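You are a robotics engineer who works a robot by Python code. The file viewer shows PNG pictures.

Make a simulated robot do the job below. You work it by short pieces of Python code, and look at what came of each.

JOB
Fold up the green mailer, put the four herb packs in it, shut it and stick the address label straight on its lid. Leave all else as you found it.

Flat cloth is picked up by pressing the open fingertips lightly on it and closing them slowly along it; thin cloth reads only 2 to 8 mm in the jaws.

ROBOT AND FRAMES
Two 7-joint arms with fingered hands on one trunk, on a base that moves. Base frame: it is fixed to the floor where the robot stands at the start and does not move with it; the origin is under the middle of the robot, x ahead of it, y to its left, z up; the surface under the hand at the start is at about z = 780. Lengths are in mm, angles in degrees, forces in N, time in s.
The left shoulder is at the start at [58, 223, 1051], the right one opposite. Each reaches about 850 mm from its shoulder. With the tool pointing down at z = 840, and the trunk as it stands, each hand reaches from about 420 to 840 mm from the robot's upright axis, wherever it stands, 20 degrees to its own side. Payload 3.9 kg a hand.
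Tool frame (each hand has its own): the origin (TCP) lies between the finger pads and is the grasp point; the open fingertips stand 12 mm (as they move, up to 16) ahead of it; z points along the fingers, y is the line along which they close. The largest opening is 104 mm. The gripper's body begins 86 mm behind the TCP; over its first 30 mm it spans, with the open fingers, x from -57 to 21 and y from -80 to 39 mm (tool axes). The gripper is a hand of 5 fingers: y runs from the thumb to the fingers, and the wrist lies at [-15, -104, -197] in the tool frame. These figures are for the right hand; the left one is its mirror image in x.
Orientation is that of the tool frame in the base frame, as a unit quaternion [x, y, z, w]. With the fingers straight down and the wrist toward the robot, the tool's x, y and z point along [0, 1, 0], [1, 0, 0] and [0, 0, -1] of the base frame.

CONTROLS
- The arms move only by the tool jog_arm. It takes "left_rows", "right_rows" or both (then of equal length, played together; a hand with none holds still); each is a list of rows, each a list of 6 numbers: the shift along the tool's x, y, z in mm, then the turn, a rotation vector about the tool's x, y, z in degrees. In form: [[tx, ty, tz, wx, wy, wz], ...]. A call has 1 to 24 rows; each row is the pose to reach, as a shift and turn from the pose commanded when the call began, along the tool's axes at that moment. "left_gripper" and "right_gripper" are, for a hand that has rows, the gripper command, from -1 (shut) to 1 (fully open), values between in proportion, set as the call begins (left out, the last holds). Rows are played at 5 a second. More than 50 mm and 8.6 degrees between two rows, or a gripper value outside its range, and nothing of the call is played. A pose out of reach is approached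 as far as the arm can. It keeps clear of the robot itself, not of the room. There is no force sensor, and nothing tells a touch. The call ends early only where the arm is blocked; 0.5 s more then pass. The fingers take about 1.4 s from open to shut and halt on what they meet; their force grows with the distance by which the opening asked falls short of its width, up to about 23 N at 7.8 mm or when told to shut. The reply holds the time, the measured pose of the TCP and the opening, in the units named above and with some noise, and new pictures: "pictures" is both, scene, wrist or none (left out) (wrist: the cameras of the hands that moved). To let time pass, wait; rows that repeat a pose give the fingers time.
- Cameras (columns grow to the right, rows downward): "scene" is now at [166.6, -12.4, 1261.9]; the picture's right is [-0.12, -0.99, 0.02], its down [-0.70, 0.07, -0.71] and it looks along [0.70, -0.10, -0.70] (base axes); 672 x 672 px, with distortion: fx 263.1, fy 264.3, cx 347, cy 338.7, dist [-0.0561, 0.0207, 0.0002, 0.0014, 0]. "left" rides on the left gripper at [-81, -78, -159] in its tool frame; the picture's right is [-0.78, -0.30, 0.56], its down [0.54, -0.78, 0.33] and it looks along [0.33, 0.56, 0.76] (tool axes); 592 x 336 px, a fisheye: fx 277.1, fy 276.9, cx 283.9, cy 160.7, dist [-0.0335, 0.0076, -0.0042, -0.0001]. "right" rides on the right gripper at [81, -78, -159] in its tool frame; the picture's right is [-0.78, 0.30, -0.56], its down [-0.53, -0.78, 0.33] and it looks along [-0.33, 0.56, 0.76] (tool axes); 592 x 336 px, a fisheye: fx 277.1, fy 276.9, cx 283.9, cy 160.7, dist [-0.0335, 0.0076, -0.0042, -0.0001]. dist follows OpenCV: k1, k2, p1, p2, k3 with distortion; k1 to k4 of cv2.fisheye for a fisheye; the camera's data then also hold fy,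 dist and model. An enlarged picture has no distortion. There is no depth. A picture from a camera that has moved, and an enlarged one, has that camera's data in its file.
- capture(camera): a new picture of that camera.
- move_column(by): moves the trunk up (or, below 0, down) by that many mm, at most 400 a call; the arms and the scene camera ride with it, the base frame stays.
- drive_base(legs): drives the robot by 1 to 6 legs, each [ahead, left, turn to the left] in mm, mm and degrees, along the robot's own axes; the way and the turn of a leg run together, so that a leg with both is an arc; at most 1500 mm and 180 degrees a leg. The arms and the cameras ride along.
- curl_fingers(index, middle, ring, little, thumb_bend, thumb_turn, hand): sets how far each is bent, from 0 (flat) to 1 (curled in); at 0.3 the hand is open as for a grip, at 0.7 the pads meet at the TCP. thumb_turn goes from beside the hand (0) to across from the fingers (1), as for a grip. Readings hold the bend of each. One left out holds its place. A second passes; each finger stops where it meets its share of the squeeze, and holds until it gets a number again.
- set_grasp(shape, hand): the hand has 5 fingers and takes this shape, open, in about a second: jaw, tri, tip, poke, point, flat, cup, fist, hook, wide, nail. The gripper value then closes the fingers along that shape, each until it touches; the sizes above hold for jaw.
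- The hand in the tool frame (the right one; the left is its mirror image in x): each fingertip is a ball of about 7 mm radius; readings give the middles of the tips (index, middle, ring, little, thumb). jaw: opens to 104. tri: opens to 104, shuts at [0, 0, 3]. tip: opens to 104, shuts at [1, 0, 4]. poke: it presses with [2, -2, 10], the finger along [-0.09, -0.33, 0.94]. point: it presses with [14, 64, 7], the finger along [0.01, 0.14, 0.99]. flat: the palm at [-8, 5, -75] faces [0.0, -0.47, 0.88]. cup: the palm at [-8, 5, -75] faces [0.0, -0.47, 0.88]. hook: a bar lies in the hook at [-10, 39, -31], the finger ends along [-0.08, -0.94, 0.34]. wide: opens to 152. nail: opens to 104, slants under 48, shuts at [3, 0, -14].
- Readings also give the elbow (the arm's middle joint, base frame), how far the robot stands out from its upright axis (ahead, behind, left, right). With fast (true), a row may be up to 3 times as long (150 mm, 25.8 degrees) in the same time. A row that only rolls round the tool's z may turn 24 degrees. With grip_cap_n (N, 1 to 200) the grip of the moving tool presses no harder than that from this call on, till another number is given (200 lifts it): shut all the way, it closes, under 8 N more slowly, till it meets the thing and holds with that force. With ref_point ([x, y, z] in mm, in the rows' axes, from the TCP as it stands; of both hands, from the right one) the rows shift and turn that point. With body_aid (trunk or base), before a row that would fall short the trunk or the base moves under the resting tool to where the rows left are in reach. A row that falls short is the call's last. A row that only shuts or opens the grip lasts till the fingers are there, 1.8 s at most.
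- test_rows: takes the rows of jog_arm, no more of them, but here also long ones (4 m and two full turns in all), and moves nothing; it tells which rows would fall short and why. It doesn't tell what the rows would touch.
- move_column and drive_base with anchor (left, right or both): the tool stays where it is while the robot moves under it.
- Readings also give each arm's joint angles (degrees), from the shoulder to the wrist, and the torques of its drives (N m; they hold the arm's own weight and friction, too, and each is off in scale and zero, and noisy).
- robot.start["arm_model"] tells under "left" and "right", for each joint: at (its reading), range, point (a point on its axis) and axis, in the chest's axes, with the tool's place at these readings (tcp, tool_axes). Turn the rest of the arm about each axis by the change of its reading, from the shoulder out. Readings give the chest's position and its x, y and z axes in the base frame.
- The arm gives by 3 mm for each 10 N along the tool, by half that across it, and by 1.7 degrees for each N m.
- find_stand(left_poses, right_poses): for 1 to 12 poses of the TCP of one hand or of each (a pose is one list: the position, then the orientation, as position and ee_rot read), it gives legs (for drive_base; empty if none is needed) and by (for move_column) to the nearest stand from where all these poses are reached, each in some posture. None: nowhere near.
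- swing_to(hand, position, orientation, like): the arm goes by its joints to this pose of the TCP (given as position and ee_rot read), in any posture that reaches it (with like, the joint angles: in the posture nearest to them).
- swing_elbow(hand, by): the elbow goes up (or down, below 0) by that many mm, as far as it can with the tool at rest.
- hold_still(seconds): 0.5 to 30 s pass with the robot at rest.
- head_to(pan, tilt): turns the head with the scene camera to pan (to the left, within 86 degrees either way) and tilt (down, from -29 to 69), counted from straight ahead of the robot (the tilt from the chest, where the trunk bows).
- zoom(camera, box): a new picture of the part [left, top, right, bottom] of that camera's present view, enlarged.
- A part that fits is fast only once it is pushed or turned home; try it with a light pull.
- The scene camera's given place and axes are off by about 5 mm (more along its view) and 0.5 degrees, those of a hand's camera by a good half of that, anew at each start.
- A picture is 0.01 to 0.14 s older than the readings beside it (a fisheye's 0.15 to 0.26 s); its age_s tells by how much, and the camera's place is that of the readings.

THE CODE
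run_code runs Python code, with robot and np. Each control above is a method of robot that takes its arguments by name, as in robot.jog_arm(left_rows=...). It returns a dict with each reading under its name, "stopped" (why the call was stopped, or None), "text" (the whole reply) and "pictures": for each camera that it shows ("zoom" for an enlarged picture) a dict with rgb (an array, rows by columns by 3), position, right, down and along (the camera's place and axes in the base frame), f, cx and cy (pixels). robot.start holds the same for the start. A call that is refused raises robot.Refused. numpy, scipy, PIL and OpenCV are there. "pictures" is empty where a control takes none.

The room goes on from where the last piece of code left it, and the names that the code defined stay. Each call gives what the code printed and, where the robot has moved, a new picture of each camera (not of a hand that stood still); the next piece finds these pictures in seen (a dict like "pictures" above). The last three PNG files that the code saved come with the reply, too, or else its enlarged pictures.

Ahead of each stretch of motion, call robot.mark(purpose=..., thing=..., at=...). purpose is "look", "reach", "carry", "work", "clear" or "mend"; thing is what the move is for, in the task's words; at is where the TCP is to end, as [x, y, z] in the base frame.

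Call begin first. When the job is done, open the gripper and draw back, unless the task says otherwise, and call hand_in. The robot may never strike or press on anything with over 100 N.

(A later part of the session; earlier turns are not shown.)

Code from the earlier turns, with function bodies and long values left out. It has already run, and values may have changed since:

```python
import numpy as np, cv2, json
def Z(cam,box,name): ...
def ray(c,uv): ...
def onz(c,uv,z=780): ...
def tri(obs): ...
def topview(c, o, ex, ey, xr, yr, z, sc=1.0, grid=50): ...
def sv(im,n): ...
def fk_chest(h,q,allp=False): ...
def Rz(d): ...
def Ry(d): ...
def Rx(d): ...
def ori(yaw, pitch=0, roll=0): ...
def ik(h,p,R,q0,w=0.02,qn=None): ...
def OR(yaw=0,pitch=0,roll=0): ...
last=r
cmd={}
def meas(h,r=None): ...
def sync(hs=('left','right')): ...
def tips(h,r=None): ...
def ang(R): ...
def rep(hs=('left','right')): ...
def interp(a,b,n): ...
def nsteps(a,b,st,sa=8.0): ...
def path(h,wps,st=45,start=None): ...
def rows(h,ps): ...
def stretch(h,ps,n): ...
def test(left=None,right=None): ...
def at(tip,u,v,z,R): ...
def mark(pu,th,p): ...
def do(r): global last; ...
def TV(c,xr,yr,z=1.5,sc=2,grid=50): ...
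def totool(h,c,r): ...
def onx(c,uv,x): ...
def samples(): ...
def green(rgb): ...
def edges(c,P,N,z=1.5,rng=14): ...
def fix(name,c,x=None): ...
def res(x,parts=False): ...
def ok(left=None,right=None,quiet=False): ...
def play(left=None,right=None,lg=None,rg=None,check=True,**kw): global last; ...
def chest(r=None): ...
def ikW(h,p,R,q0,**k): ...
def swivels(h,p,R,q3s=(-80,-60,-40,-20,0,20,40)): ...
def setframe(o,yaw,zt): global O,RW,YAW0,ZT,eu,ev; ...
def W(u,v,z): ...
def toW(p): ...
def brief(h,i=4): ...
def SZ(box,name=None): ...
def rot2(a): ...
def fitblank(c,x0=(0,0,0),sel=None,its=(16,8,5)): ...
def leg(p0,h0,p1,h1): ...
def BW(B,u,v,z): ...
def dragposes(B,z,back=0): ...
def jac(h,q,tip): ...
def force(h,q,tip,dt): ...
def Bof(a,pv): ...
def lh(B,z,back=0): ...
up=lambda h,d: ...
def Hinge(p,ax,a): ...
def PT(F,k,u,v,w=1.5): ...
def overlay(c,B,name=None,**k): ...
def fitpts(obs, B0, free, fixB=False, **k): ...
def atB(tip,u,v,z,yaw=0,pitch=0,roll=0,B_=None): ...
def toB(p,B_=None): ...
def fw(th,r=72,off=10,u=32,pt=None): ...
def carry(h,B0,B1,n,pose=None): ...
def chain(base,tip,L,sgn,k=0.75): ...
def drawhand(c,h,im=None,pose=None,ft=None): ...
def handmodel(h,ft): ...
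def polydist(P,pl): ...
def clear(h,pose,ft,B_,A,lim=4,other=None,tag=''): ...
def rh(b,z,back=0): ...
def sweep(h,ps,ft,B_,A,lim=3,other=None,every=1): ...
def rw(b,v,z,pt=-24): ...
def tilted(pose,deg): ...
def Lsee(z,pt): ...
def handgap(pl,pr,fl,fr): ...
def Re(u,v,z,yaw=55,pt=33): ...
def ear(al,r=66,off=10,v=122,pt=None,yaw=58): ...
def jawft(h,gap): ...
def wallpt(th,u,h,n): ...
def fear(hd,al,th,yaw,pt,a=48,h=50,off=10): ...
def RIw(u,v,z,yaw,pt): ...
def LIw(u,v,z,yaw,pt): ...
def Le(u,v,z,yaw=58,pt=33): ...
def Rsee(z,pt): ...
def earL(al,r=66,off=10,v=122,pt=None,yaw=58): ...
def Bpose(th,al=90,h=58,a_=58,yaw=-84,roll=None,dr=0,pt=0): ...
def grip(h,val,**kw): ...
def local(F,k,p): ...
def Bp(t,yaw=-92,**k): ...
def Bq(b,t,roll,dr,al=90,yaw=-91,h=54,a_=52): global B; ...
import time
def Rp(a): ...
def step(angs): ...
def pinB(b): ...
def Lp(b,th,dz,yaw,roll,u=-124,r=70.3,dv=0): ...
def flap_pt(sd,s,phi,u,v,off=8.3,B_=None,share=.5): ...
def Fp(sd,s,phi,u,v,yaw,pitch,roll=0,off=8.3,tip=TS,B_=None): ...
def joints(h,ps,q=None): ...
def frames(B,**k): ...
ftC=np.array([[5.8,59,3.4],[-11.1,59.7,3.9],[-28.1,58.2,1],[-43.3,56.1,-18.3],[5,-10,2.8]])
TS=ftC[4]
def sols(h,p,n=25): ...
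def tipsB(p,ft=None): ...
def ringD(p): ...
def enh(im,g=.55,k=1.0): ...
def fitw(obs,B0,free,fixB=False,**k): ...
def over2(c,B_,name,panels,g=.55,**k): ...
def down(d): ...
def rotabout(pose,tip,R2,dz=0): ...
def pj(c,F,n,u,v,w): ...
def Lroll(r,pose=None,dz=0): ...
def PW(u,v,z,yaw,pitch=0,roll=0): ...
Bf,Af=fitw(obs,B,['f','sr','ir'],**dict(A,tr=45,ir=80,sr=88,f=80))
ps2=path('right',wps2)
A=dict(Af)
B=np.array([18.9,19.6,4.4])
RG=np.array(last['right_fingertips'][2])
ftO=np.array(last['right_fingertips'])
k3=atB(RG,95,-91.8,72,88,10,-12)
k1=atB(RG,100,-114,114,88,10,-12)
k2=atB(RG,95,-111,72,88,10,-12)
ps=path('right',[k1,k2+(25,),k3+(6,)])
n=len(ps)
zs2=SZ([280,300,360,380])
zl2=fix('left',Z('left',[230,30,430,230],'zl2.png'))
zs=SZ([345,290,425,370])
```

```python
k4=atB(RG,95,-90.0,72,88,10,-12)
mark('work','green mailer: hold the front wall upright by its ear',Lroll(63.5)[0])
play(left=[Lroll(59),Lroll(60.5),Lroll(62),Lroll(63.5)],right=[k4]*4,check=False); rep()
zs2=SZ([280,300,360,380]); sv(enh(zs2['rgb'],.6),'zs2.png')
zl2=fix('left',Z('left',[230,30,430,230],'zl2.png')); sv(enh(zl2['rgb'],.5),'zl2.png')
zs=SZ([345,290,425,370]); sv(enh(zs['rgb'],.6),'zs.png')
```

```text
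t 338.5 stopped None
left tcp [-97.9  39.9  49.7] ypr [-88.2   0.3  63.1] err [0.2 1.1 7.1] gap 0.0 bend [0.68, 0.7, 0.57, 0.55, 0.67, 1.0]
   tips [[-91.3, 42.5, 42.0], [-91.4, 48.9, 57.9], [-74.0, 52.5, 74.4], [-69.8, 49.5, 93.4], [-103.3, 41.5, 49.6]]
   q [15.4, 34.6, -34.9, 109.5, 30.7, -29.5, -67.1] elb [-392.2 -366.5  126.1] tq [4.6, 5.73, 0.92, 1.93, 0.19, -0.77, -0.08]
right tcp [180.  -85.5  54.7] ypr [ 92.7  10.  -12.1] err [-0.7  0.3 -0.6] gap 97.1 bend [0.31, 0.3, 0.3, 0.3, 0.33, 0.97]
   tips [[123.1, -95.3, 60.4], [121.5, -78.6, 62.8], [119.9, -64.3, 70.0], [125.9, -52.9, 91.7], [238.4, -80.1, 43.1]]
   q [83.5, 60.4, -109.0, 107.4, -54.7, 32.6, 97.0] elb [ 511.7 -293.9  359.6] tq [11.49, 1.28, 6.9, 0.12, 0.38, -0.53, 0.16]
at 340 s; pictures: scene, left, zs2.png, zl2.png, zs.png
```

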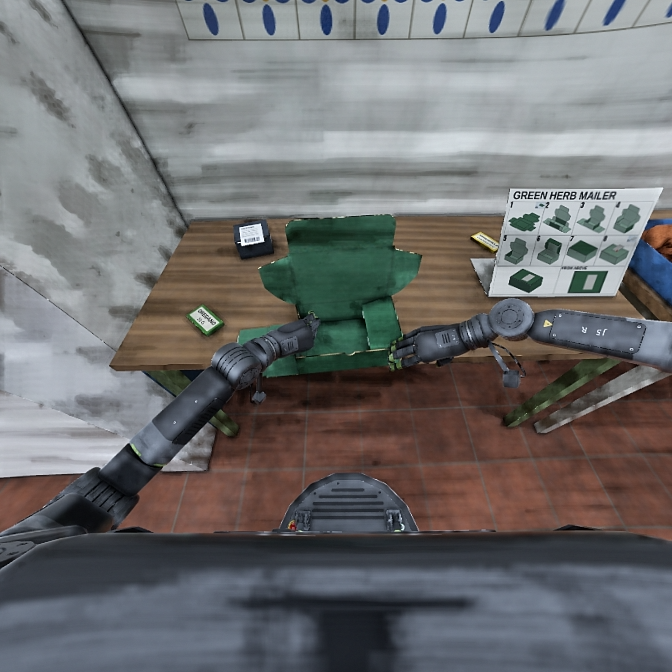

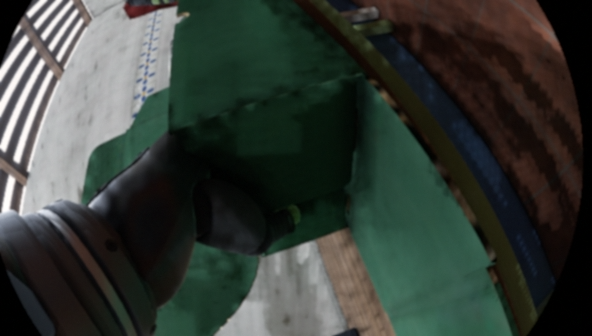

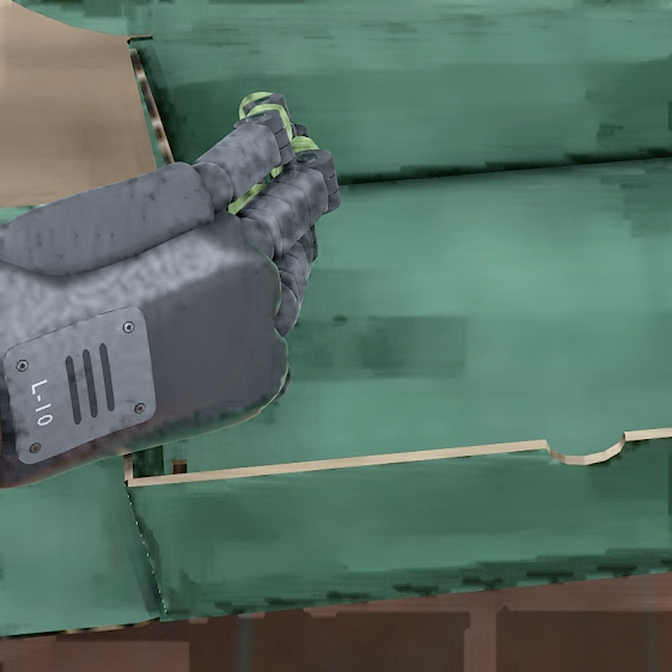

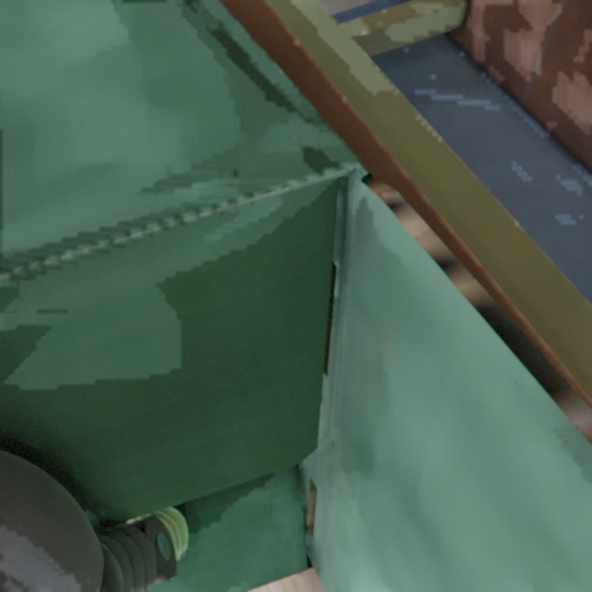

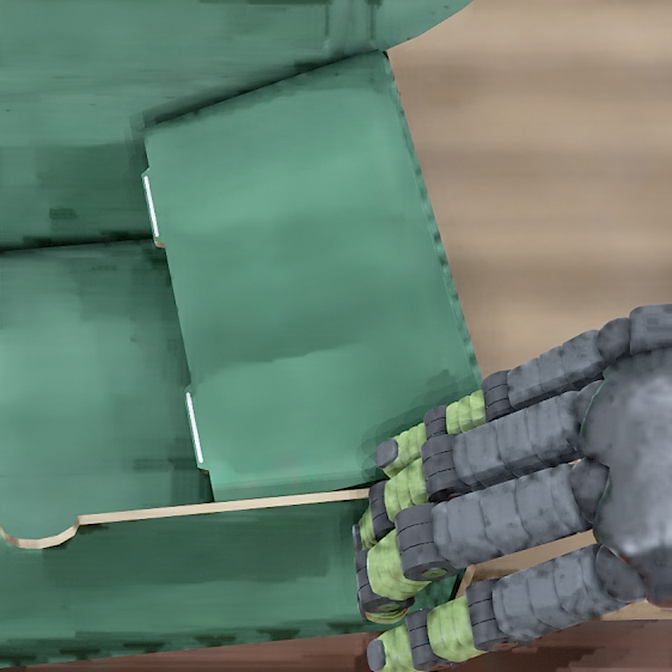

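```python
A.update(f=89,sr=88,tr=40,ir=70)
def Gp(uth,v,zt,pitch=12,yaw=90,roll=0,sd='r'):
    sg=1 if sd=='r' else -1
    return atB(TS*[sg,1,1],sg*uth,v,zt,sg*yaw,pitch,sg*roll)
k5=atB(RG,95,-101,108,88,10,-10)
ks=[k5+(20,),Gp(152,-55,105),Gp(145,-17,84)+(35,),Gp(140.5,-17,62)+(12,),Gp(139.8,-17,44)+(9,)]
ps=path('right',ks)
sweep('right',ps,ftC,B,A,lim=6)
for k in ks[1:]: print(tipsB(k[:2],ftC))
print(ok(right=ps),len(ps)); q=joints('right',[k[:2] for k in ks]+[Gp(139,-17,0)])
```

```text
0 [181. -91.  74.] ringT-f:5
5 [155.  18.  89.] thumbT-sr:3 thumbT-tr:4
6 [153.  18.  78.] thumbT-sr:1 thumbT-tr:6
7 [151.  18.  67.] middleT-ir:-3 indexT-ir:-3 ringT-ir:-2 thumbT-sr:-0 indexD-ir:2 middleD-ir:3 ringD-ir:4 thumbT-fr:5
8 [151.  18.  61.] ringT-ir:-7 indexT-ir:-7 middleT-ir:-7 indexD-ir:-3 middleD-ir:-3 ringD-ir:-1 thumbT-sr:-0 indexM-ir:4 thumbT-fr:4
9 [150.  18.  55.] indexD-ir:-8 middleD-ir:-8 ringD-ir:-7 ringT-ir:-4 indexT-ir:-3 middleT-ir:-2 indexM-ir:-2 middleM-ir:-1 thumbT-sr:-0
10 [150.  18.  49.] indexD-ir:-8 indexM-ir:-8 ringD-ir:-6 middleM-ir:-6 middleD-ir:-6 ringM-ir:-5 littleT-ir:-3 thumbT-sr:-0 littleD-ir:1
[[84.0, -56.0, 119.0], [84.0, -39.0, 118.0], [86.0, -22.0, 121.0], [92.0, -7.0, 139.0], [152.0, -55.0, 105.0]]
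[[77.0, -18.0, 98.0], [77.0, -1.0, 97.0], [79.0, 16.0, 100.0], [85.0, 31.0, 118.0], [145.0, -17.0, 84.0]]
[[73.0, -18.0, 76.0], [72.0, -1.0, 75.0], [74.0, 16.0, 78.0], [80.0, 31.0, 96.0], [141.0, -17.0, 62.0]]
[[72.0, -18.0, 58.0], [71.0, -1.0, 57.0], [73.0, 16.0, 60.0], [80.0, 31.0, 78.0], [140.0, -17.0, 44.0]]
True 11
[182. -97.  92.] [59.0, 63.0, -73.0, 112.0, -71.0, 49.0, 113.0] 0.0 32.1
[165. -19. 110.] [73.0, 48.0, -81.0, 86.0, -56.0, 62.0, 107.0] 0.0 52.6
[155.  18.  89.] [73.0, 40.0, -81.0, 74.0, -55.0, 65.0, 102.0] 0.0 50.4
[151.  18.  67.] [70.0, 39.0, -80.0, 72.0, -57.0, 64.0, 101.0] 0.0 51.3
[150.  18.  49.] [68.0, 38.0, -79.0, 70.0, -57.0, 63.0, 99.0] 0.0 51.6
[149.  18.   5.] [63.0, 35.0, -78.0, 65.0, -59.0, 63.0, 94.0] 0.0 52.1
at 341 s; pictures: scene, right
```

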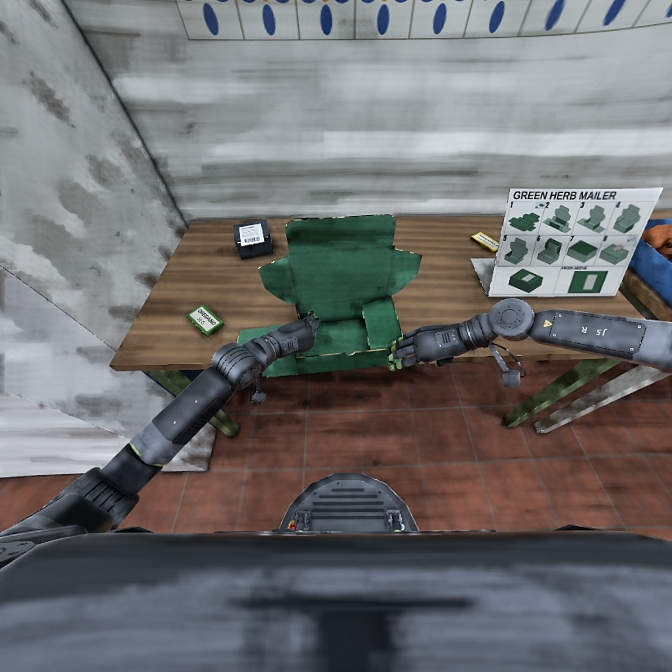

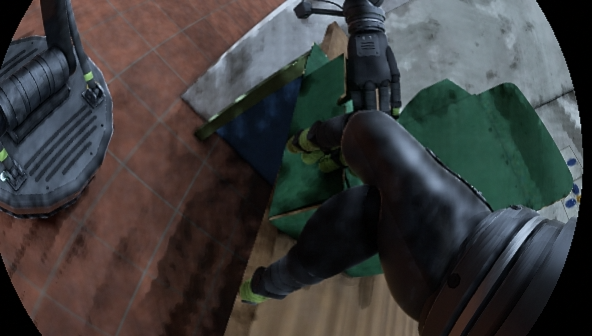

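```python
ks=[k5+(20,),Gp(152,-55,105),Gp(146,-17,84)+(35,),Gp(141.5,-17,62)+(12,),Gp(140.3,-17,44)+(9,)]
ps=path('right',ks)
mark('work','green mailer: right inner wall',ps[-1][0])
do(robot.curl_fingers(hand='right',thumb_bend=0.69,thumb_turn=1))
play(right=ps,check=False); rep(); print(toB(tips('right')).round(1), last['right_fingertips'])
zs2=SZ([280,300,360,380]); sv(enh(zs2['rgb'],.6),'zs2.png')
zs=SZ([345,290,425,370]); sv(enh(zs['rgb'],.6),'zs.png')
```

```text
t 344.8 stopped None
left tcp [-97.8  39.8  49.6] ypr [-88.1   0.4  62.8] err [0.4 0.9 7. ] gap 0.0 bend [0.68, 0.7, 0.57, 0.55, 0.67, 1.0]
   tips [[-91.1, 42.3, 41.9], [-91.2, 48.8, 57.8], [-73.9, 52.5, 74.3], [-69.6, 49.5, 93.3], [-103.1, 41.4, 49.5]]
   q [15.5, 34.7, -34.9, 109.8, 30.7, -29.9, -67.0] elb [-390.4 -365.5  124.4] tq [4.84, 5.94, 1.6, 1.19, 0.11, -0.73, -0.04]
right tcp [150.5  19.   48.4] ypr [94.2 12.1 -0.1] err [-0.1  1.3 -0.4] gap 53.2 bend [0.31, 0.3, 0.3, 0.3, 0.7, 1.0]
   tips [[93.2, 8.9, 58.1], [91.9, 25.9, 56.4], [89.7, 42.0, 61.4], [96.1, 57.1, 79.3], [158.5, 19.6, 43.4]]
   q [80.8, 38.0, -102.5, 70.4, -38.0, 55.3, 90.5] elb [ 424.9 -206.   331.6] tq [15.53, 1.57, 6.24, -0.86, 0.6, 0.03, 0.03]
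[[ 73.3 -16.4  58.1]
 [ 73.3   0.6  56.4]
 [ 72.3  16.9  61.4]
 [ 79.8  31.5  79.3]
 [139.2 -10.7  43.4]] [[5.9, 58.6, 2.6], [-11.1, 58.3, 4.3], [-27.4, 60.3, -0.3], [-42.0, 56.8, -19.3], [0.0, -8.9, 3.2]]
at 345 s; pictures: scene, right, zs2.png, zs.png
```

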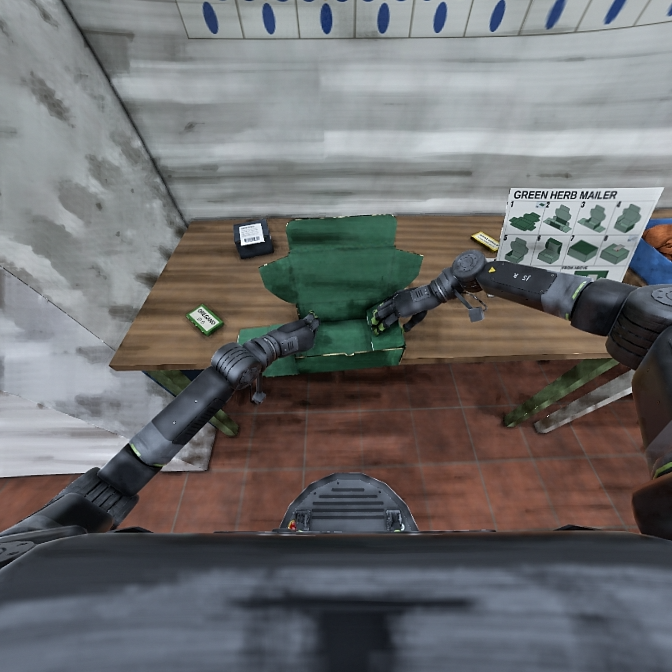

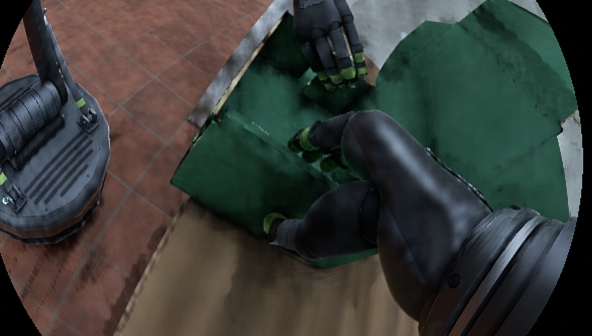

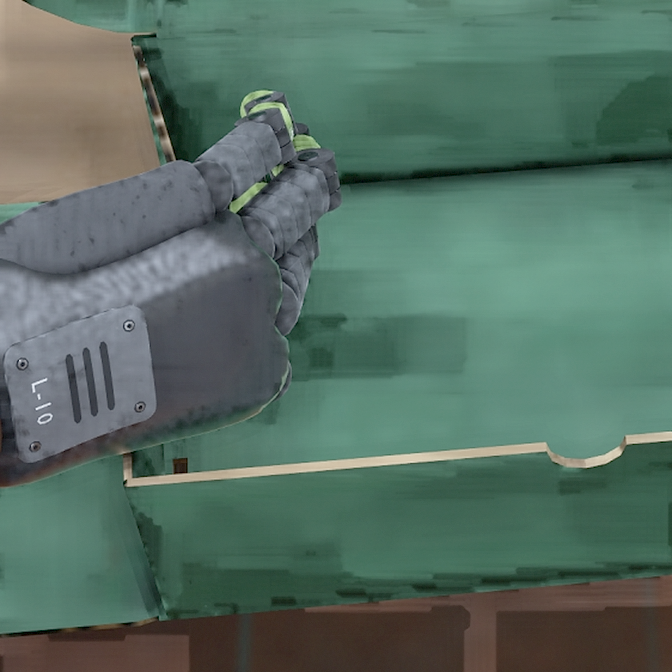

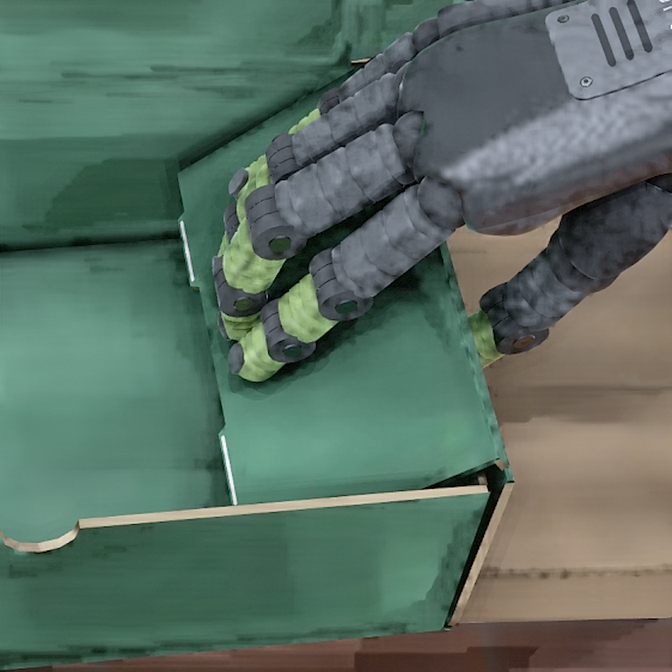

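```python
print(toB(toW(cmd['right'][0])))
def Tp(u,v,z,pitch=12,yaw=90,roll=0,sd='r'):
    sg=1 if sd=='r' else -1
    return atB((0,0,0),sg*u,v,z,sg*yaw,pitch,sg*roll)
ps=[Tp(u,-12,z) for u,z in zip([131,131,131,130.5,129.5,128,127,126.5],[47,44,41,38,35,33,31,30])]
mark('work','green mailer: right inner wall against the ears',ps[-1][0])
play(right=ps,rg=-1,check=False); rep(); print(toB(tips('right')).round(1), last['right_fingertips'])
print(last['text'][:600])
zs=SZ([345,290,425,370]); sv(enh(zs['rgb'],.6),'zs.png')
zr=fix('right',Z('right',[150,40,430,320],'zr.png')); sv(enh(zr['rgb'],.55),'zr.png')
```

```text
[[131.1 -12.   48.8]]
t 346.9 stopped None
left tcp [-97.5  40.   49.6] ypr [-87.7   0.7  63.2] err [0.6 1.1 7. ] gap 0.0 bend [0.68, 0.7, 0.57, 0.55, 0.67, 1.0]
   tips [[-90.8, 42.6, 41.9], [-91.0, 48.9, 57.9], [-73.7, 52.6, 74.4], [-69.5, 49.5, 93.4], [-102.9, 41.6, 49.5]]
   q [15.4, 34.7, -34.9, 109.6, 30.8, -29.3, -67.1] elb [-390.4 -365.5  124.4] tq [3.52, 4.75, 0.63, 1.6, 0.27, -0.8, 0.1]
right tcp [150.9  19.5  30.8] ypr [94.1 11.9 -0.3] err [5.  2.2 0.8] gap 50.7 bend [0.42, 0.35, 0.37, 0.37, 0.72, 1.0]
   tips [[109.0, 9.6, 34.3], [98.1, 26.9, 37.1], [100.7, 42.9, 41.9], [101.9, 59.1, 56.4], [152.0, 18.3, 30.3]]
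   q [79.0, 36.9, -102.4, 68.6, -38.2, 54.6, 89.1] elb [ 421.6 -200.2  324.1] tq [13.69, -3.69, 6.16, 1.84, 1.38, -0.33, 0.06]
[[ 89.1 -16.8  34.3]
 [ 79.5   1.2  37.1]
 [ 83.4  16.9  41.9]
 [ 85.8  33.   56.4]
 [132.6 -11.5  30.3]] [[6.8, 42.3, 5.3], [-11.2, 52.3, 4.6], [-27.0, 49.6, -0.8], [-43.1, 50.3, -15.4], [1.3, -1.1, 0.3]]
time_s: 346.9
left_position: [248.9, -124.5, 828.9]
left_ee_rot: [0.838, -0.154, 0.515, 0.098]
left_finger_gap: 0.0
left_shape: fingers
left_bend: [0.68, 0.7, 0.57, 0.55, 0.67, 1.0]
left_fingertips: [[-5.8, 6.7, 5.6], [11.3, 6.8, 4.1], [27.4, 24.3, -0.5], [42.9, 28.5, -11.9], [0.7, -5.3, 1.6]]
left_joint angles: [15.4, 34.7, -34.9, 109.6, 30.8, -29.3, -67.1]
left_joint torques: [3.52, 4.75, 0.63, 1.6, 0.27, -0.8, 0.1]
left_elbow: [-12.3, 302.1, 903.7]
right_position: [134.2, -345.8, 810.1]
right_ee_rot: [0.16, 0.982, 0.102, 0.019]
right_finger_gap: 50.7
right_shape: jaw
right_bend: [0.42, 0.35
at 347 s; pictures: scene, right, zs.png, zr.png
```

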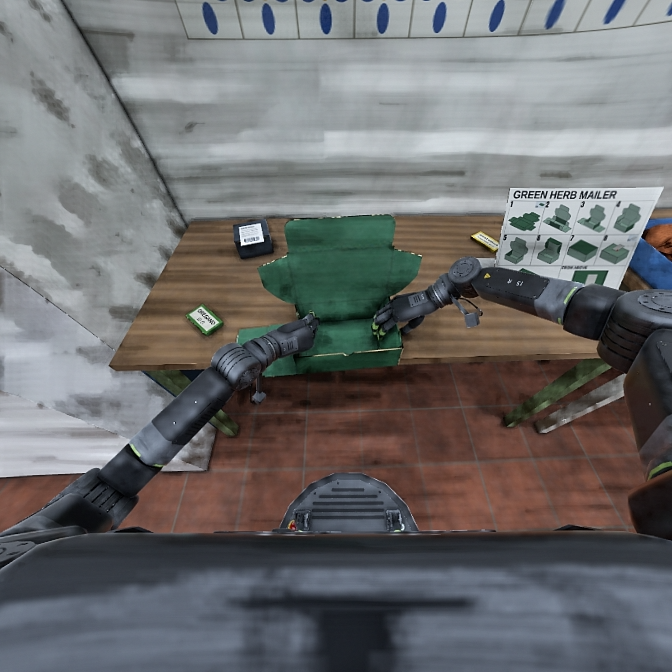

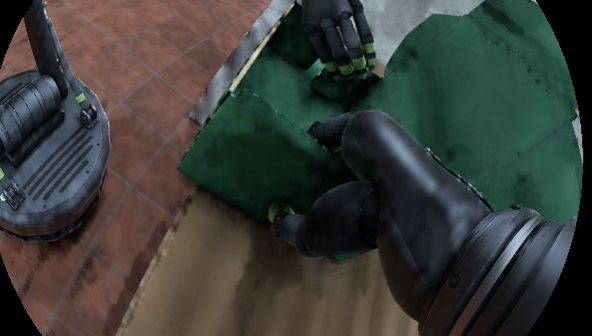

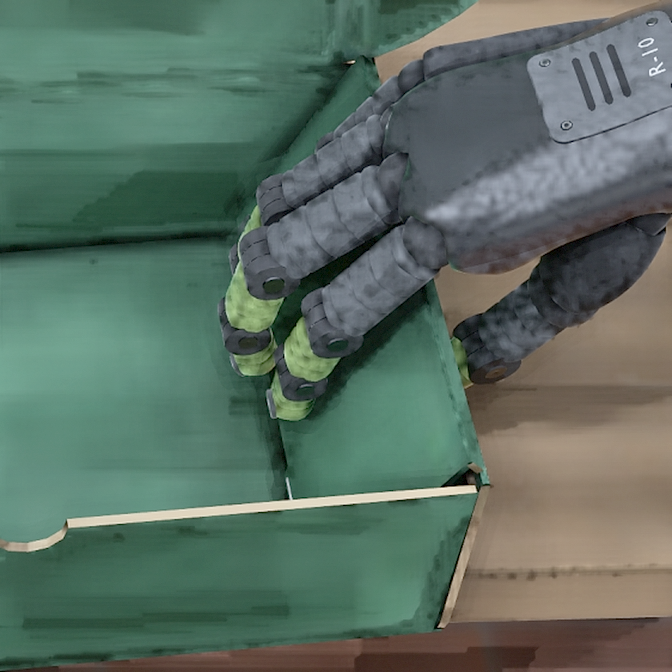

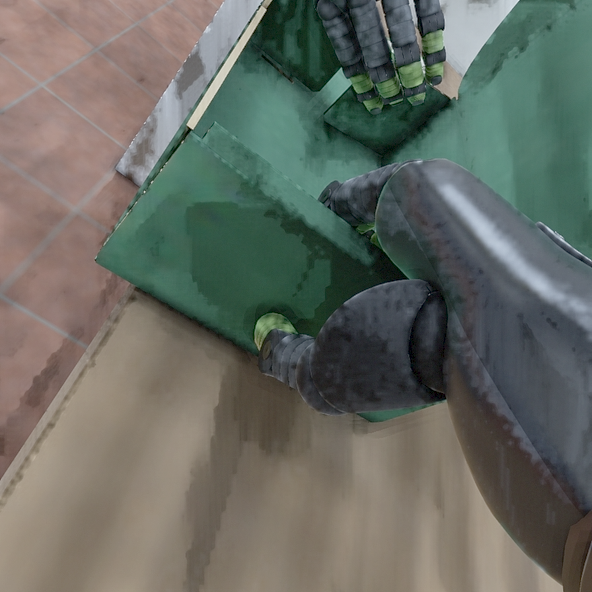

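```python
mark('work','green mailer: right inner wall against the ears',cmd['right'][0])
do(robot.curl_fingers(hand='right',index=0.7,middle=0.7,ring=0.7,little=0.68,thumb_bend=0.69)); rep(('right',)); print(toB(tips('right')).round(1), last['right_fingertips'])
time.sleep(1.5)
c=robot.capture(camera='scene'); print(c['text'][:1200])
zs=SZ([345,290,425,370]); sv(enh(zs['rgb'],.6),'zs.png')
```

```text
t 348.4 stopped None
right tcp [143.   18.   28.6] ypr [94.8 11.8 -0.1] err [-3.   0.7 -1.4] gap 25.2 bend [0.5, 0.62, 0.63, 0.64, 0.67, 1.0]
   tips [[115.3, 3.6, 27.4], [125.4, 28.5, 25.6], [124.8, 44.6, 29.9], [126.3, 60.9, 41.5], [152.4, 17.9, 24.3]]
   q [78.8, 36.3, -102.6, 68.7, -38.2, 54.5, 89.1] elb [ 414.1 -201.7  324. ] tq [17.41, 3.4, 6.09, -2.8, 0.29, -0.23, 0.12]
[[ 94.9 -23.3  27.4]
 [106.8   0.7  25.6]
 [107.5  16.8  29.9]
 [110.2  32.9  41.5]
 [133.  -11.9  24.3]] [[12.1, 27.9, 7.0], [-11.9, 15.7, 6.4], [-28.0, 15.8, 2.0], [-44.1, 15.4, -9.9], [0.9, -10.1, 2.3]]
taken
at 349 s; pictures: scene, right, zs.png
```

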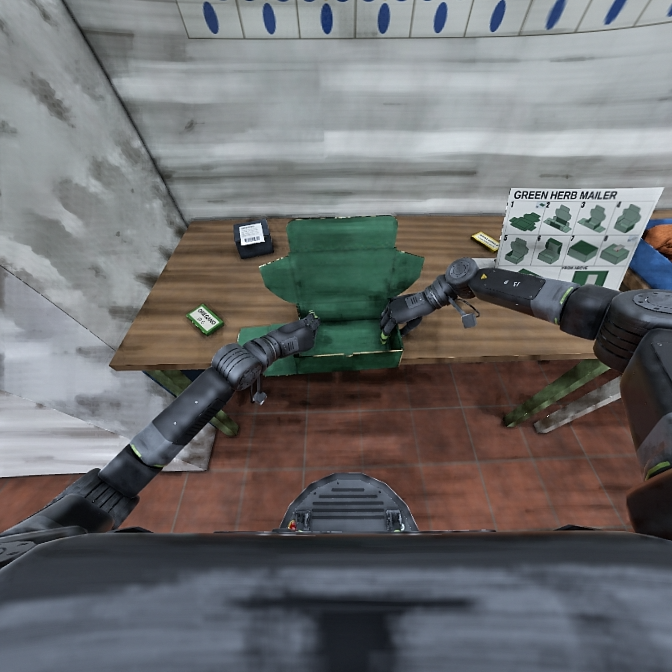

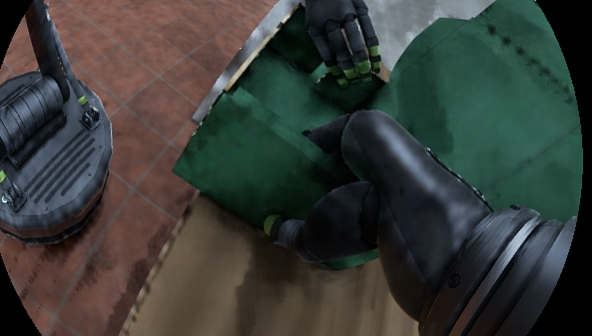

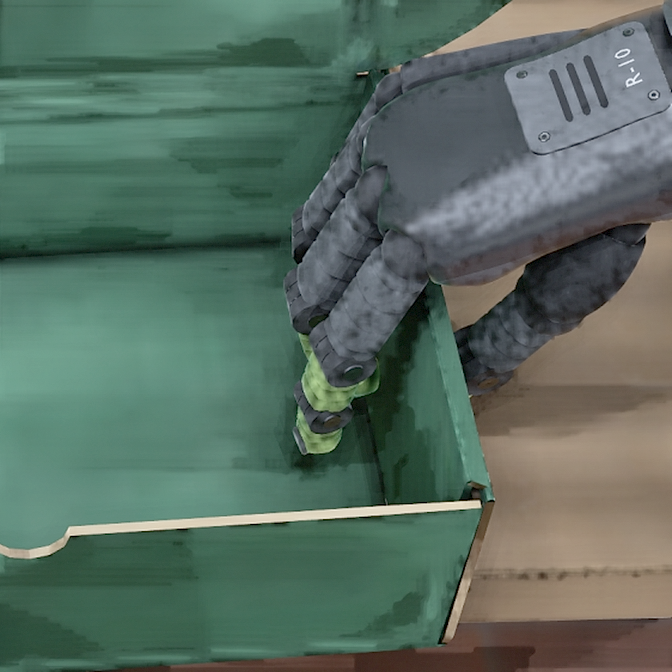

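```python
zs2=SZ([280,300,360,380]); sv(enh(zs2['rgb'],.6),'zs2.png')
zr=fix('right',Z('right',[150,40,330,220],'zr.png')); sv(enh(zr['rgb'],.55),'zr.png')
zs3=SZ([372,322,416,366]); sv(enh(zs3['rgb'],.6),'zs3.png')
```

```text
at 349 s; pictures: zs2.png, zr.png, zs3.png
```

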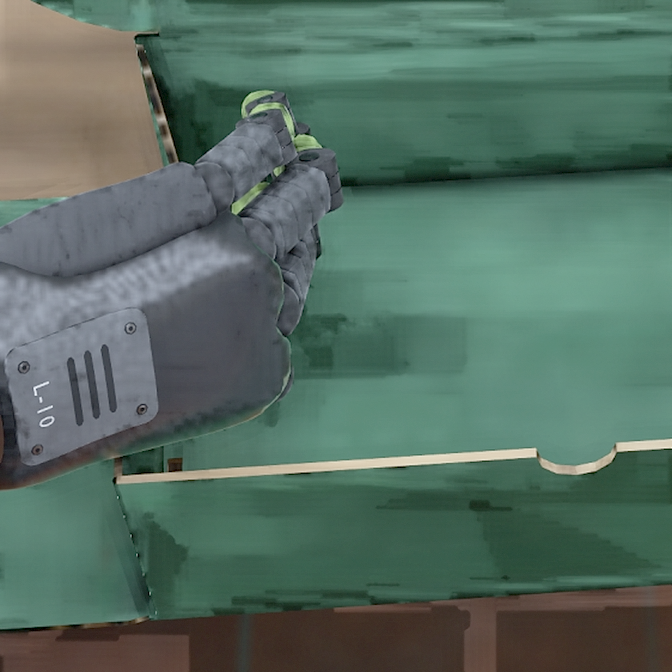

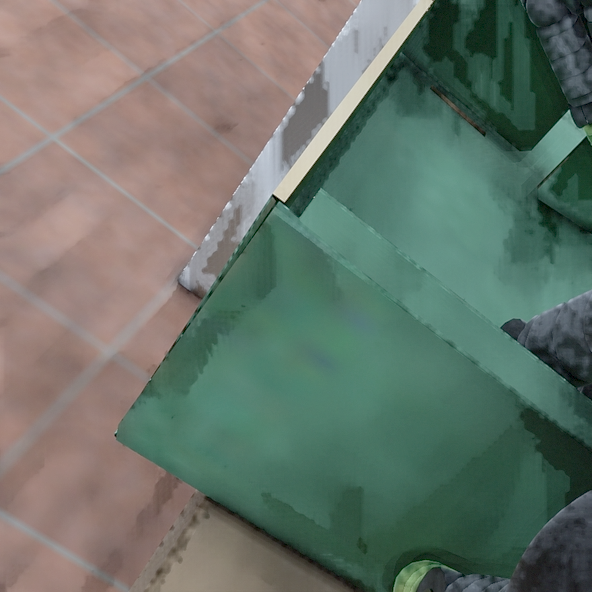

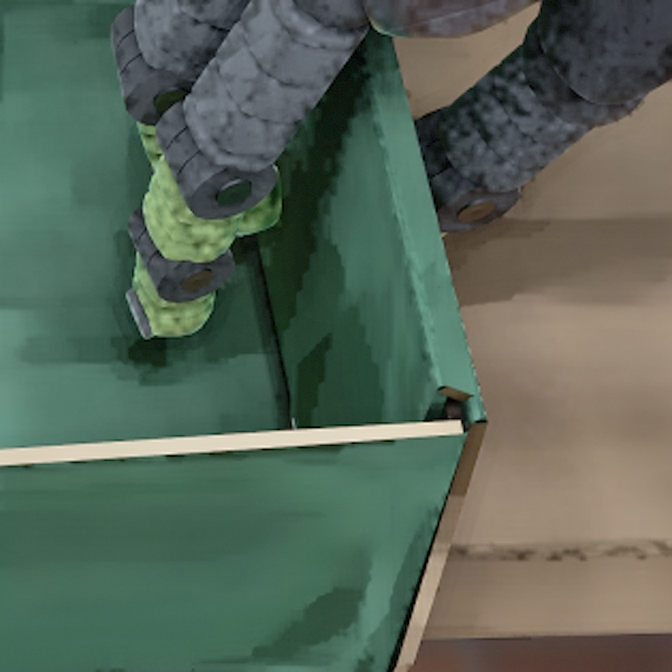

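```python
obs=[(zs3,'f',126,-162.5,0,(463,433)),(zs3,'sr',210,-83,0,(486,422)),(zs2,'f',-126,-162.5,0,(117,484)),(zs2,'base',-129,-81.5,0,(150,620)),(zs,'sr',129,-83,0,(447,644)),(zs,'sr',210,83,0,(383,70)),(zr,'sr',129,-83,0,(115,436)),(zr,'sr',210,-83,0,(274,199))]
Bf,Af=fitw(obs,B,['f','sr'],**dict(A,tr=65,ir=112,sr=90,f=89))
B=np.array([Bf[0]+.1,Bf[1]+.3,Bf[2]]); print(toB(tips('right')).round(1), toB(toW(meas('right')[0])),toB(toW(cmd['right'][0])))
```

```text
B [16.4 16.4  2.7] {'f': 88.8, 'sr': 91.5} res mm [0.3 1.6 2.  1.2 0.7 0.7 3.1 3.8]
[[ 98.1 -17.7  27.4]
 [109.2   6.8  25.6]
 [109.5  22.9  29.9]
 [111.7  39.   41.5]
 [135.8  -5.1  24.3]] [[126.3  -4.5  28.6]] [[129.3  -5.4  30. ]]
at 349 s; pictures: none, as the robot has not moved
```

```python
A.update(sr=91,tr=65,ir=112)
ps=[Tp(u,-4.5,z,12,91.5) for u,z in zip([126,124.5,124.5,124.5,124.5,124.5],[29,29,29,26,22,18])]
mark('work','green mailer: press the right tabs into their slots',ps[-1][0])
play(right=ps,rg=-1,check=False); rep(); print(toB(tips('right')).round(1), last['right_fingertips'])
print([k for k in last if k not in ('text','pictures')]); print(last['text'][-500:])
zs3=SZ([372,322,416,366]); sv(enh(zs3['rgb'],.6),'zs3.png')
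zr=fix('right',Z('right',[150,40,330,220],'zr.png')); sv(enh(zr['rgb'],.55),'zr.png')
```

```text
t 350.5 stopped None
left tcp [-97.3  39.8  50.4] ypr [-87.8   0.7  63.4] err [0.8 1.  7.8] gap 0.0 bend [0.68, 0.7, 0.57, 0.55, 0.74, 1.0]
   tips [[-90.7, 42.4, 42.7], [-90.8, 48.8, 58.7], [-73.5, 52.3, 75.3], [-69.3, 49.2, 94.2], [-102.7, 41.5, 50.3]]
   q [15.3, 34.5, -34.9, 109.4, 30.5, -29.2, -67.1] elb [-389.7 -365.8  123.3] tq [5.01, 5.16, 0.81, 2.1, 0.32, -0.58, -0.01]
right tcp [142.1  19.1  25.9] ypr [94.6 12.  -0.3] err [1.  1.1 7.9] gap 2.2 bend [0.69, 0.69, 0.69, 0.7, 0.68, 1.0]
   tips [[134.5, 10.4, 23.8], [132.6, 28.9, 23.7], [132.5, 46.4, 28.3], [131.9, 59.9, 40.4], [151.9, 20.0, 19.8]]
   q [78.2, 35.7, -102.2, 67.8, -38.2, 54.2, 88.6] elb [ 414.9 -197.5  315.8] tq [9.04, -0.64, 1.6, -1.47, -0.6, -1.13, -0.09]
[[117.5 -11.8  23.8]
 [116.5   6.8  23.7]
 [117.2  24.3  28.3]
 [117.2  37.8  40.4]
 [135.4  -3.   19.8]] [[8.1, 7.7, 3.7], [-10.5, 8.0, 4.0], [-28.0, 7.7, -0.7], [-41.6, 9.7, -12.5], [-0.1, -10.9, 3.9]]
['stopped', 'time_s', 'left_position', 'left_ee_rot', 'left_finger_gap', 'left_shape', 'left_bend', 'left_fingertips', 'left_joint angles', 'left_joint torques', 'left_elbow', 'right_position', 'right_ee_rot', 'right_finger_gap', 'right_shape', 'right_bend', 'right_fingertips', 'right_joint angles', 'right_joint torques', 'right_elbow', "right joints allow a turn about the tool's z of", 'trunk travel left (down, up)', 'robot x, y, heading', 'stands out', 'chest position', 'chest axes', 'head pan, tilt']
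 35.7, -102.2, 67.8, -38.2, 54.2, 88.6]
right_joint torques: [9.04, -0.64, 1.6, -1.47, -0.6, -1.13, -0.09]
right_elbow: [-167.9, -505.7, 1095.1]
right joints allow a turn about the tool's z of: [60.0, -350.0]
trunk travel left (down, up): [-285.0, 106.0]
robot x, y, heading: [-270.7, -19.8, -24.5]
stands out: [574.0, 377.0, 477.0, 471.0]
chest position: [-286.9, -14.3, 1170.5]
chest axes: [[0.9099, -0.413, -0.0402], [0.4133, 0.9106, 0.0006], [0.0364, -0.0172, 0.9992]]
head pan, tilt: [0.1, 52.0]
at 350 s; pictures: scene, right, zs3.png, zr.png
```

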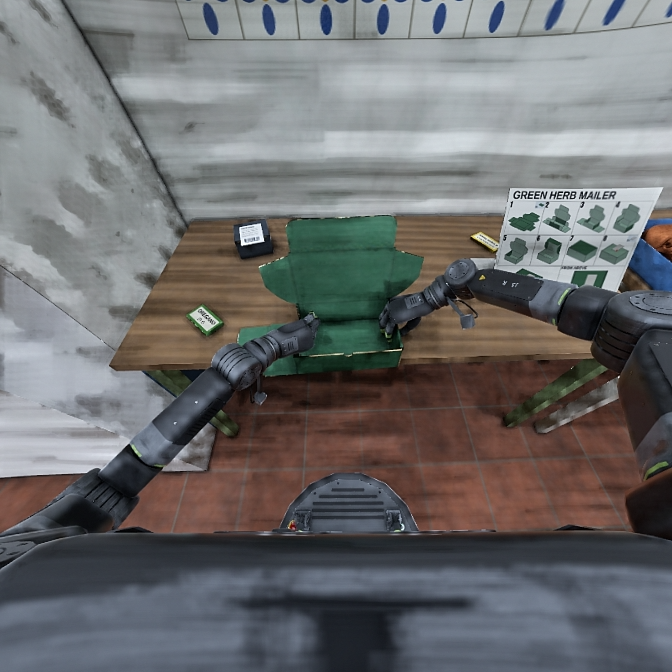

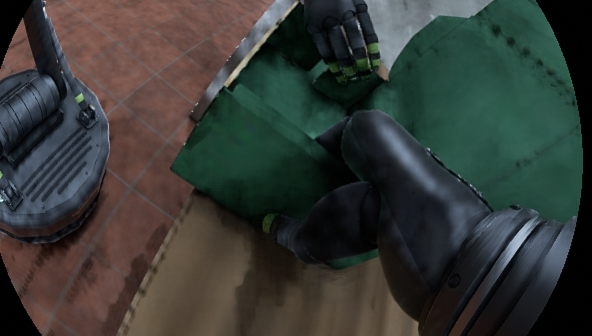

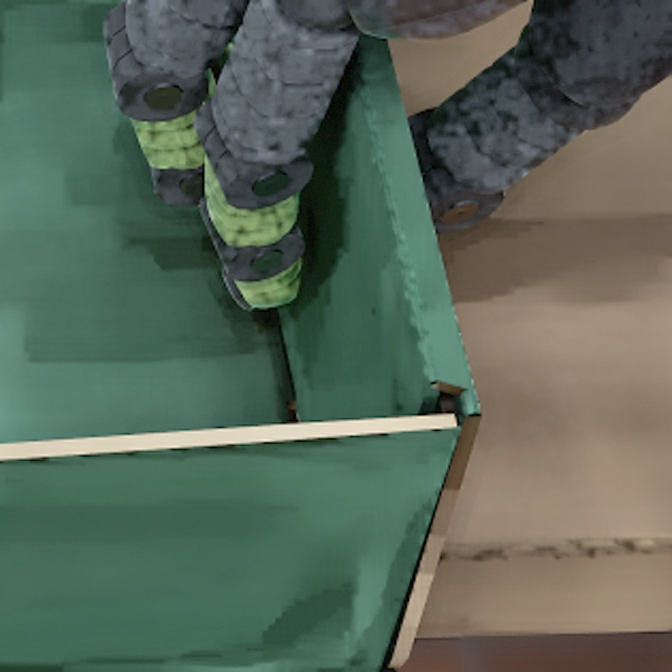

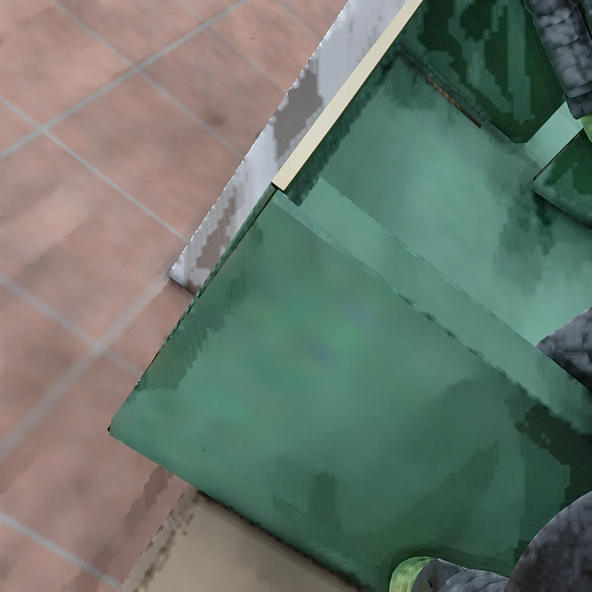

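```python
ps=[Tp(124.5,-4.5,z,12,91.5) for z in (14,10,6,3)]
play(right=ps,check=False); rep(); print(toB(tips('right')).round(1), last['right_fingertips'])
print([l for l in last['text'].split('\n') if not l.startswith(('left_','right_'))])
zs3=SZ([372,322,416,366]); sv(enh(zs3['rgb'],.6),'zs3.png')
zr=fix('right',Z('right',[150,40,330,220],'zr.png')); sv(enh(zr['rgb'],.55),'zr.png')
```

```text
t 351.5 stopped None
left tcp [-97.5  39.7  50.4] ypr [-87.8   0.7  63.4] err [0.7 0.8 7.8] gap 0.0 bend [0.68, 0.7, 0.57, 0.55, 0.74, 1.0]
   tips [[-90.8, 42.3, 42.7], [-91.0, 48.6, 58.7], [-73.7, 52.2, 75.2], [-69.5, 49.1, 94.2], [-102.8, 41.3, 50.3]]
   q [15.6, 34.5, -35.0, 109.0, 30.7, -29.1, -67.2] elb [-389.1 -362.2  126.6] tq [3.68, 6.08, 0.47, 2.7, 0.37, -0.67, 0.08]
right tcp [141.6  20.3  21. ] ypr [94.7 12.1 -0.9] err [ 0.5  2.3 18. ] gap 3.2 bend [0.7, 0.7, 0.7, 0.69, 0.68, 1.0]
   tips [[133.6, 14.9, 18.4], [132.2, 31.3, 18.6], [132.0, 47.6, 23.7], [130.6, 62.0, 35.0], [151.1, 20.1, 15.9]]
   q [77.4, 35.1, -101.8, 66.4, -38.1, 54.4, 87.3] elb [ 412.6 -199.7  314.5] tq [1.28, -2.47, -3.64, -1.97, -2.0, -2.54, -0.11]
[[116.8  -7.3  18.4]
 [116.2   9.2  18.6]
 [116.7  25.5  23.7]
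 [116.   40.   35. ]
 [134.5  -2.8  15.9]] [[4.8, 7.7, 4.2], [-11.7, 7.7, 4.3], [-28.0, 7.7, -0.7], [-42.7, 10.2, -11.5], [1.0, -10.3, 3.0]]
['time_s: 351.5', "right joints allow a turn about the tool's z of: [60.0, -350.0]", 'trunk travel left (down, up): [-285.0, 106.0]', 'robot x, y, heading: [-270.7, -19.7, -24.5]', 'stands out: [573.0, 378.0, 477.0, 468.0]', 'chest position: [-288.9, -14.4, 1170.3]', 'chest axes: [[0.9099, -0.413, -0.0382], [0.4133, 0.9106, 0.0008], [0.0345, -0.0165, 0.9993]]', 'head pan, tilt: [0.1, 52.0]']
at 351 s; pictures: scene, right, zs3.png, zr.png
```

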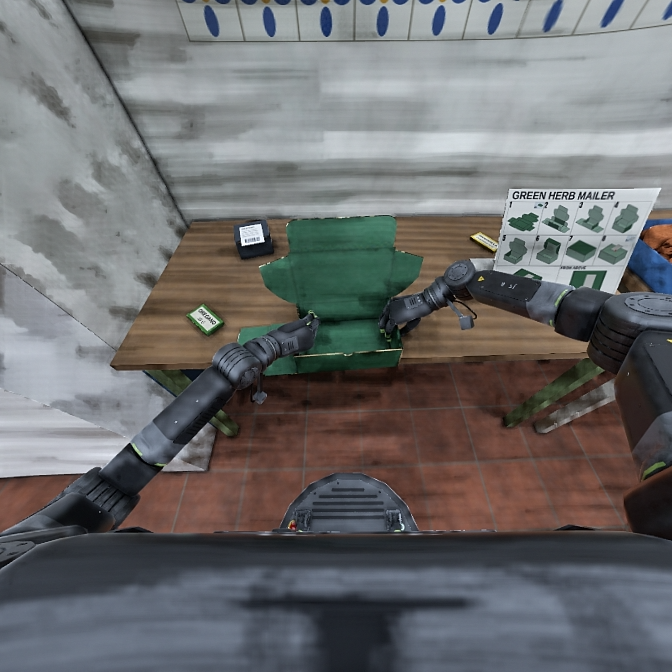

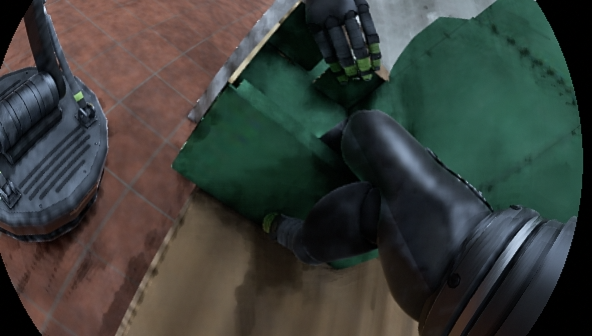

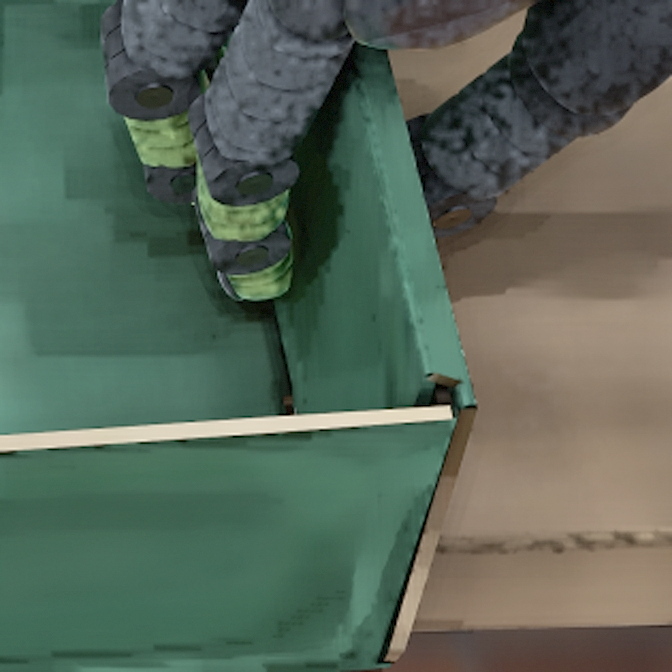

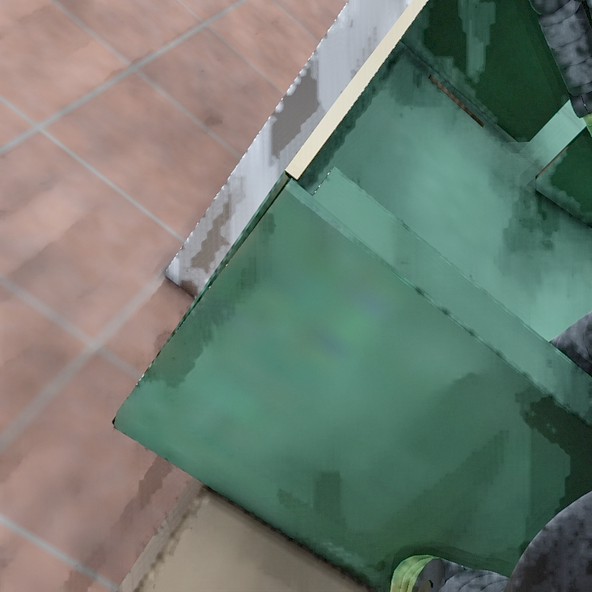

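```python
tq0=np.array([15.5,0.5,6.2,-0.8,0.5,0.0,0.03])
def fz(h='right',t0=None):
    t0=tq0 if t0 is None else t0
    return force(h,np.array(last[h+'_joint angles']),(0,0,0),np.array(last[h+'_joint torques'])-t0).round(1)
print(fz())
ps=[Tp(124.5,-4.5,z,12,91.5) for z in (0,-3,-5)]
play(right=ps,check=False); rep(('right',)); print(toB(tips('right')).round(1), last['right_fingertips'],fz())
print([l for l in last['text'].split('\n') if not l.startswith(('left_','right_'))][:3])
zs3=SZ([372,322,416,366]); sv(enh(zs3['rgb'],.6),'zs3.png')
zr=fix('right',Z('right',[150,40,330,220],'zr.png')); sv(enh(zr['rgb'],.55),'zr.png')
```

```text
[11.  -7.2 32.5]
t 352.4 stopped None
right tcp [143.3  20.9  16. ] ypr [94.7 11.7 -1.4] err [ 2.2  2.9 21. ] gap 2.9 bend [0.7, 0.7, 0.7, 0.7, 0.68, 1.0]
   tips [[135.3, 15.5, 13.3], [133.9, 31.9, 13.6], [133.6, 48.1, 18.9], [132.2, 62.5, 30.4], [152.2, 19.8, 10.7]]
   q [76.9, 34.6, -101.8, 65.6, -38.3, 54.1, 86.5] elb [ 407.9 -198.2  311.2] tq [-2.16, -1.19, -6.07, -2.43, -2.27, -2.43, 0.05]
[[118.6  -6.7  13.3]
 [118.    9.7  13.6]
 [118.4  25.9  18.9]
 [117.6  40.3  30.4]
 [135.7  -3.2  10.7]] [[4.8, 7.7, 4.2], [-11.7, 7.7, 4.3], [-28.0, 7.7, -0.7], [-42.7, 10.2, -11.5], [1.9, -9.7, 3.4]] [10.8 -6.1 36. ]
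['time_s: 352.4', "right joints allow a turn about the tool's z of: [60.0, -350.0]", 'trunk travel left (down, up): [-285.0, 106.0]']
at 352 s; pictures: scene, right, zs3.png, zr.png
```

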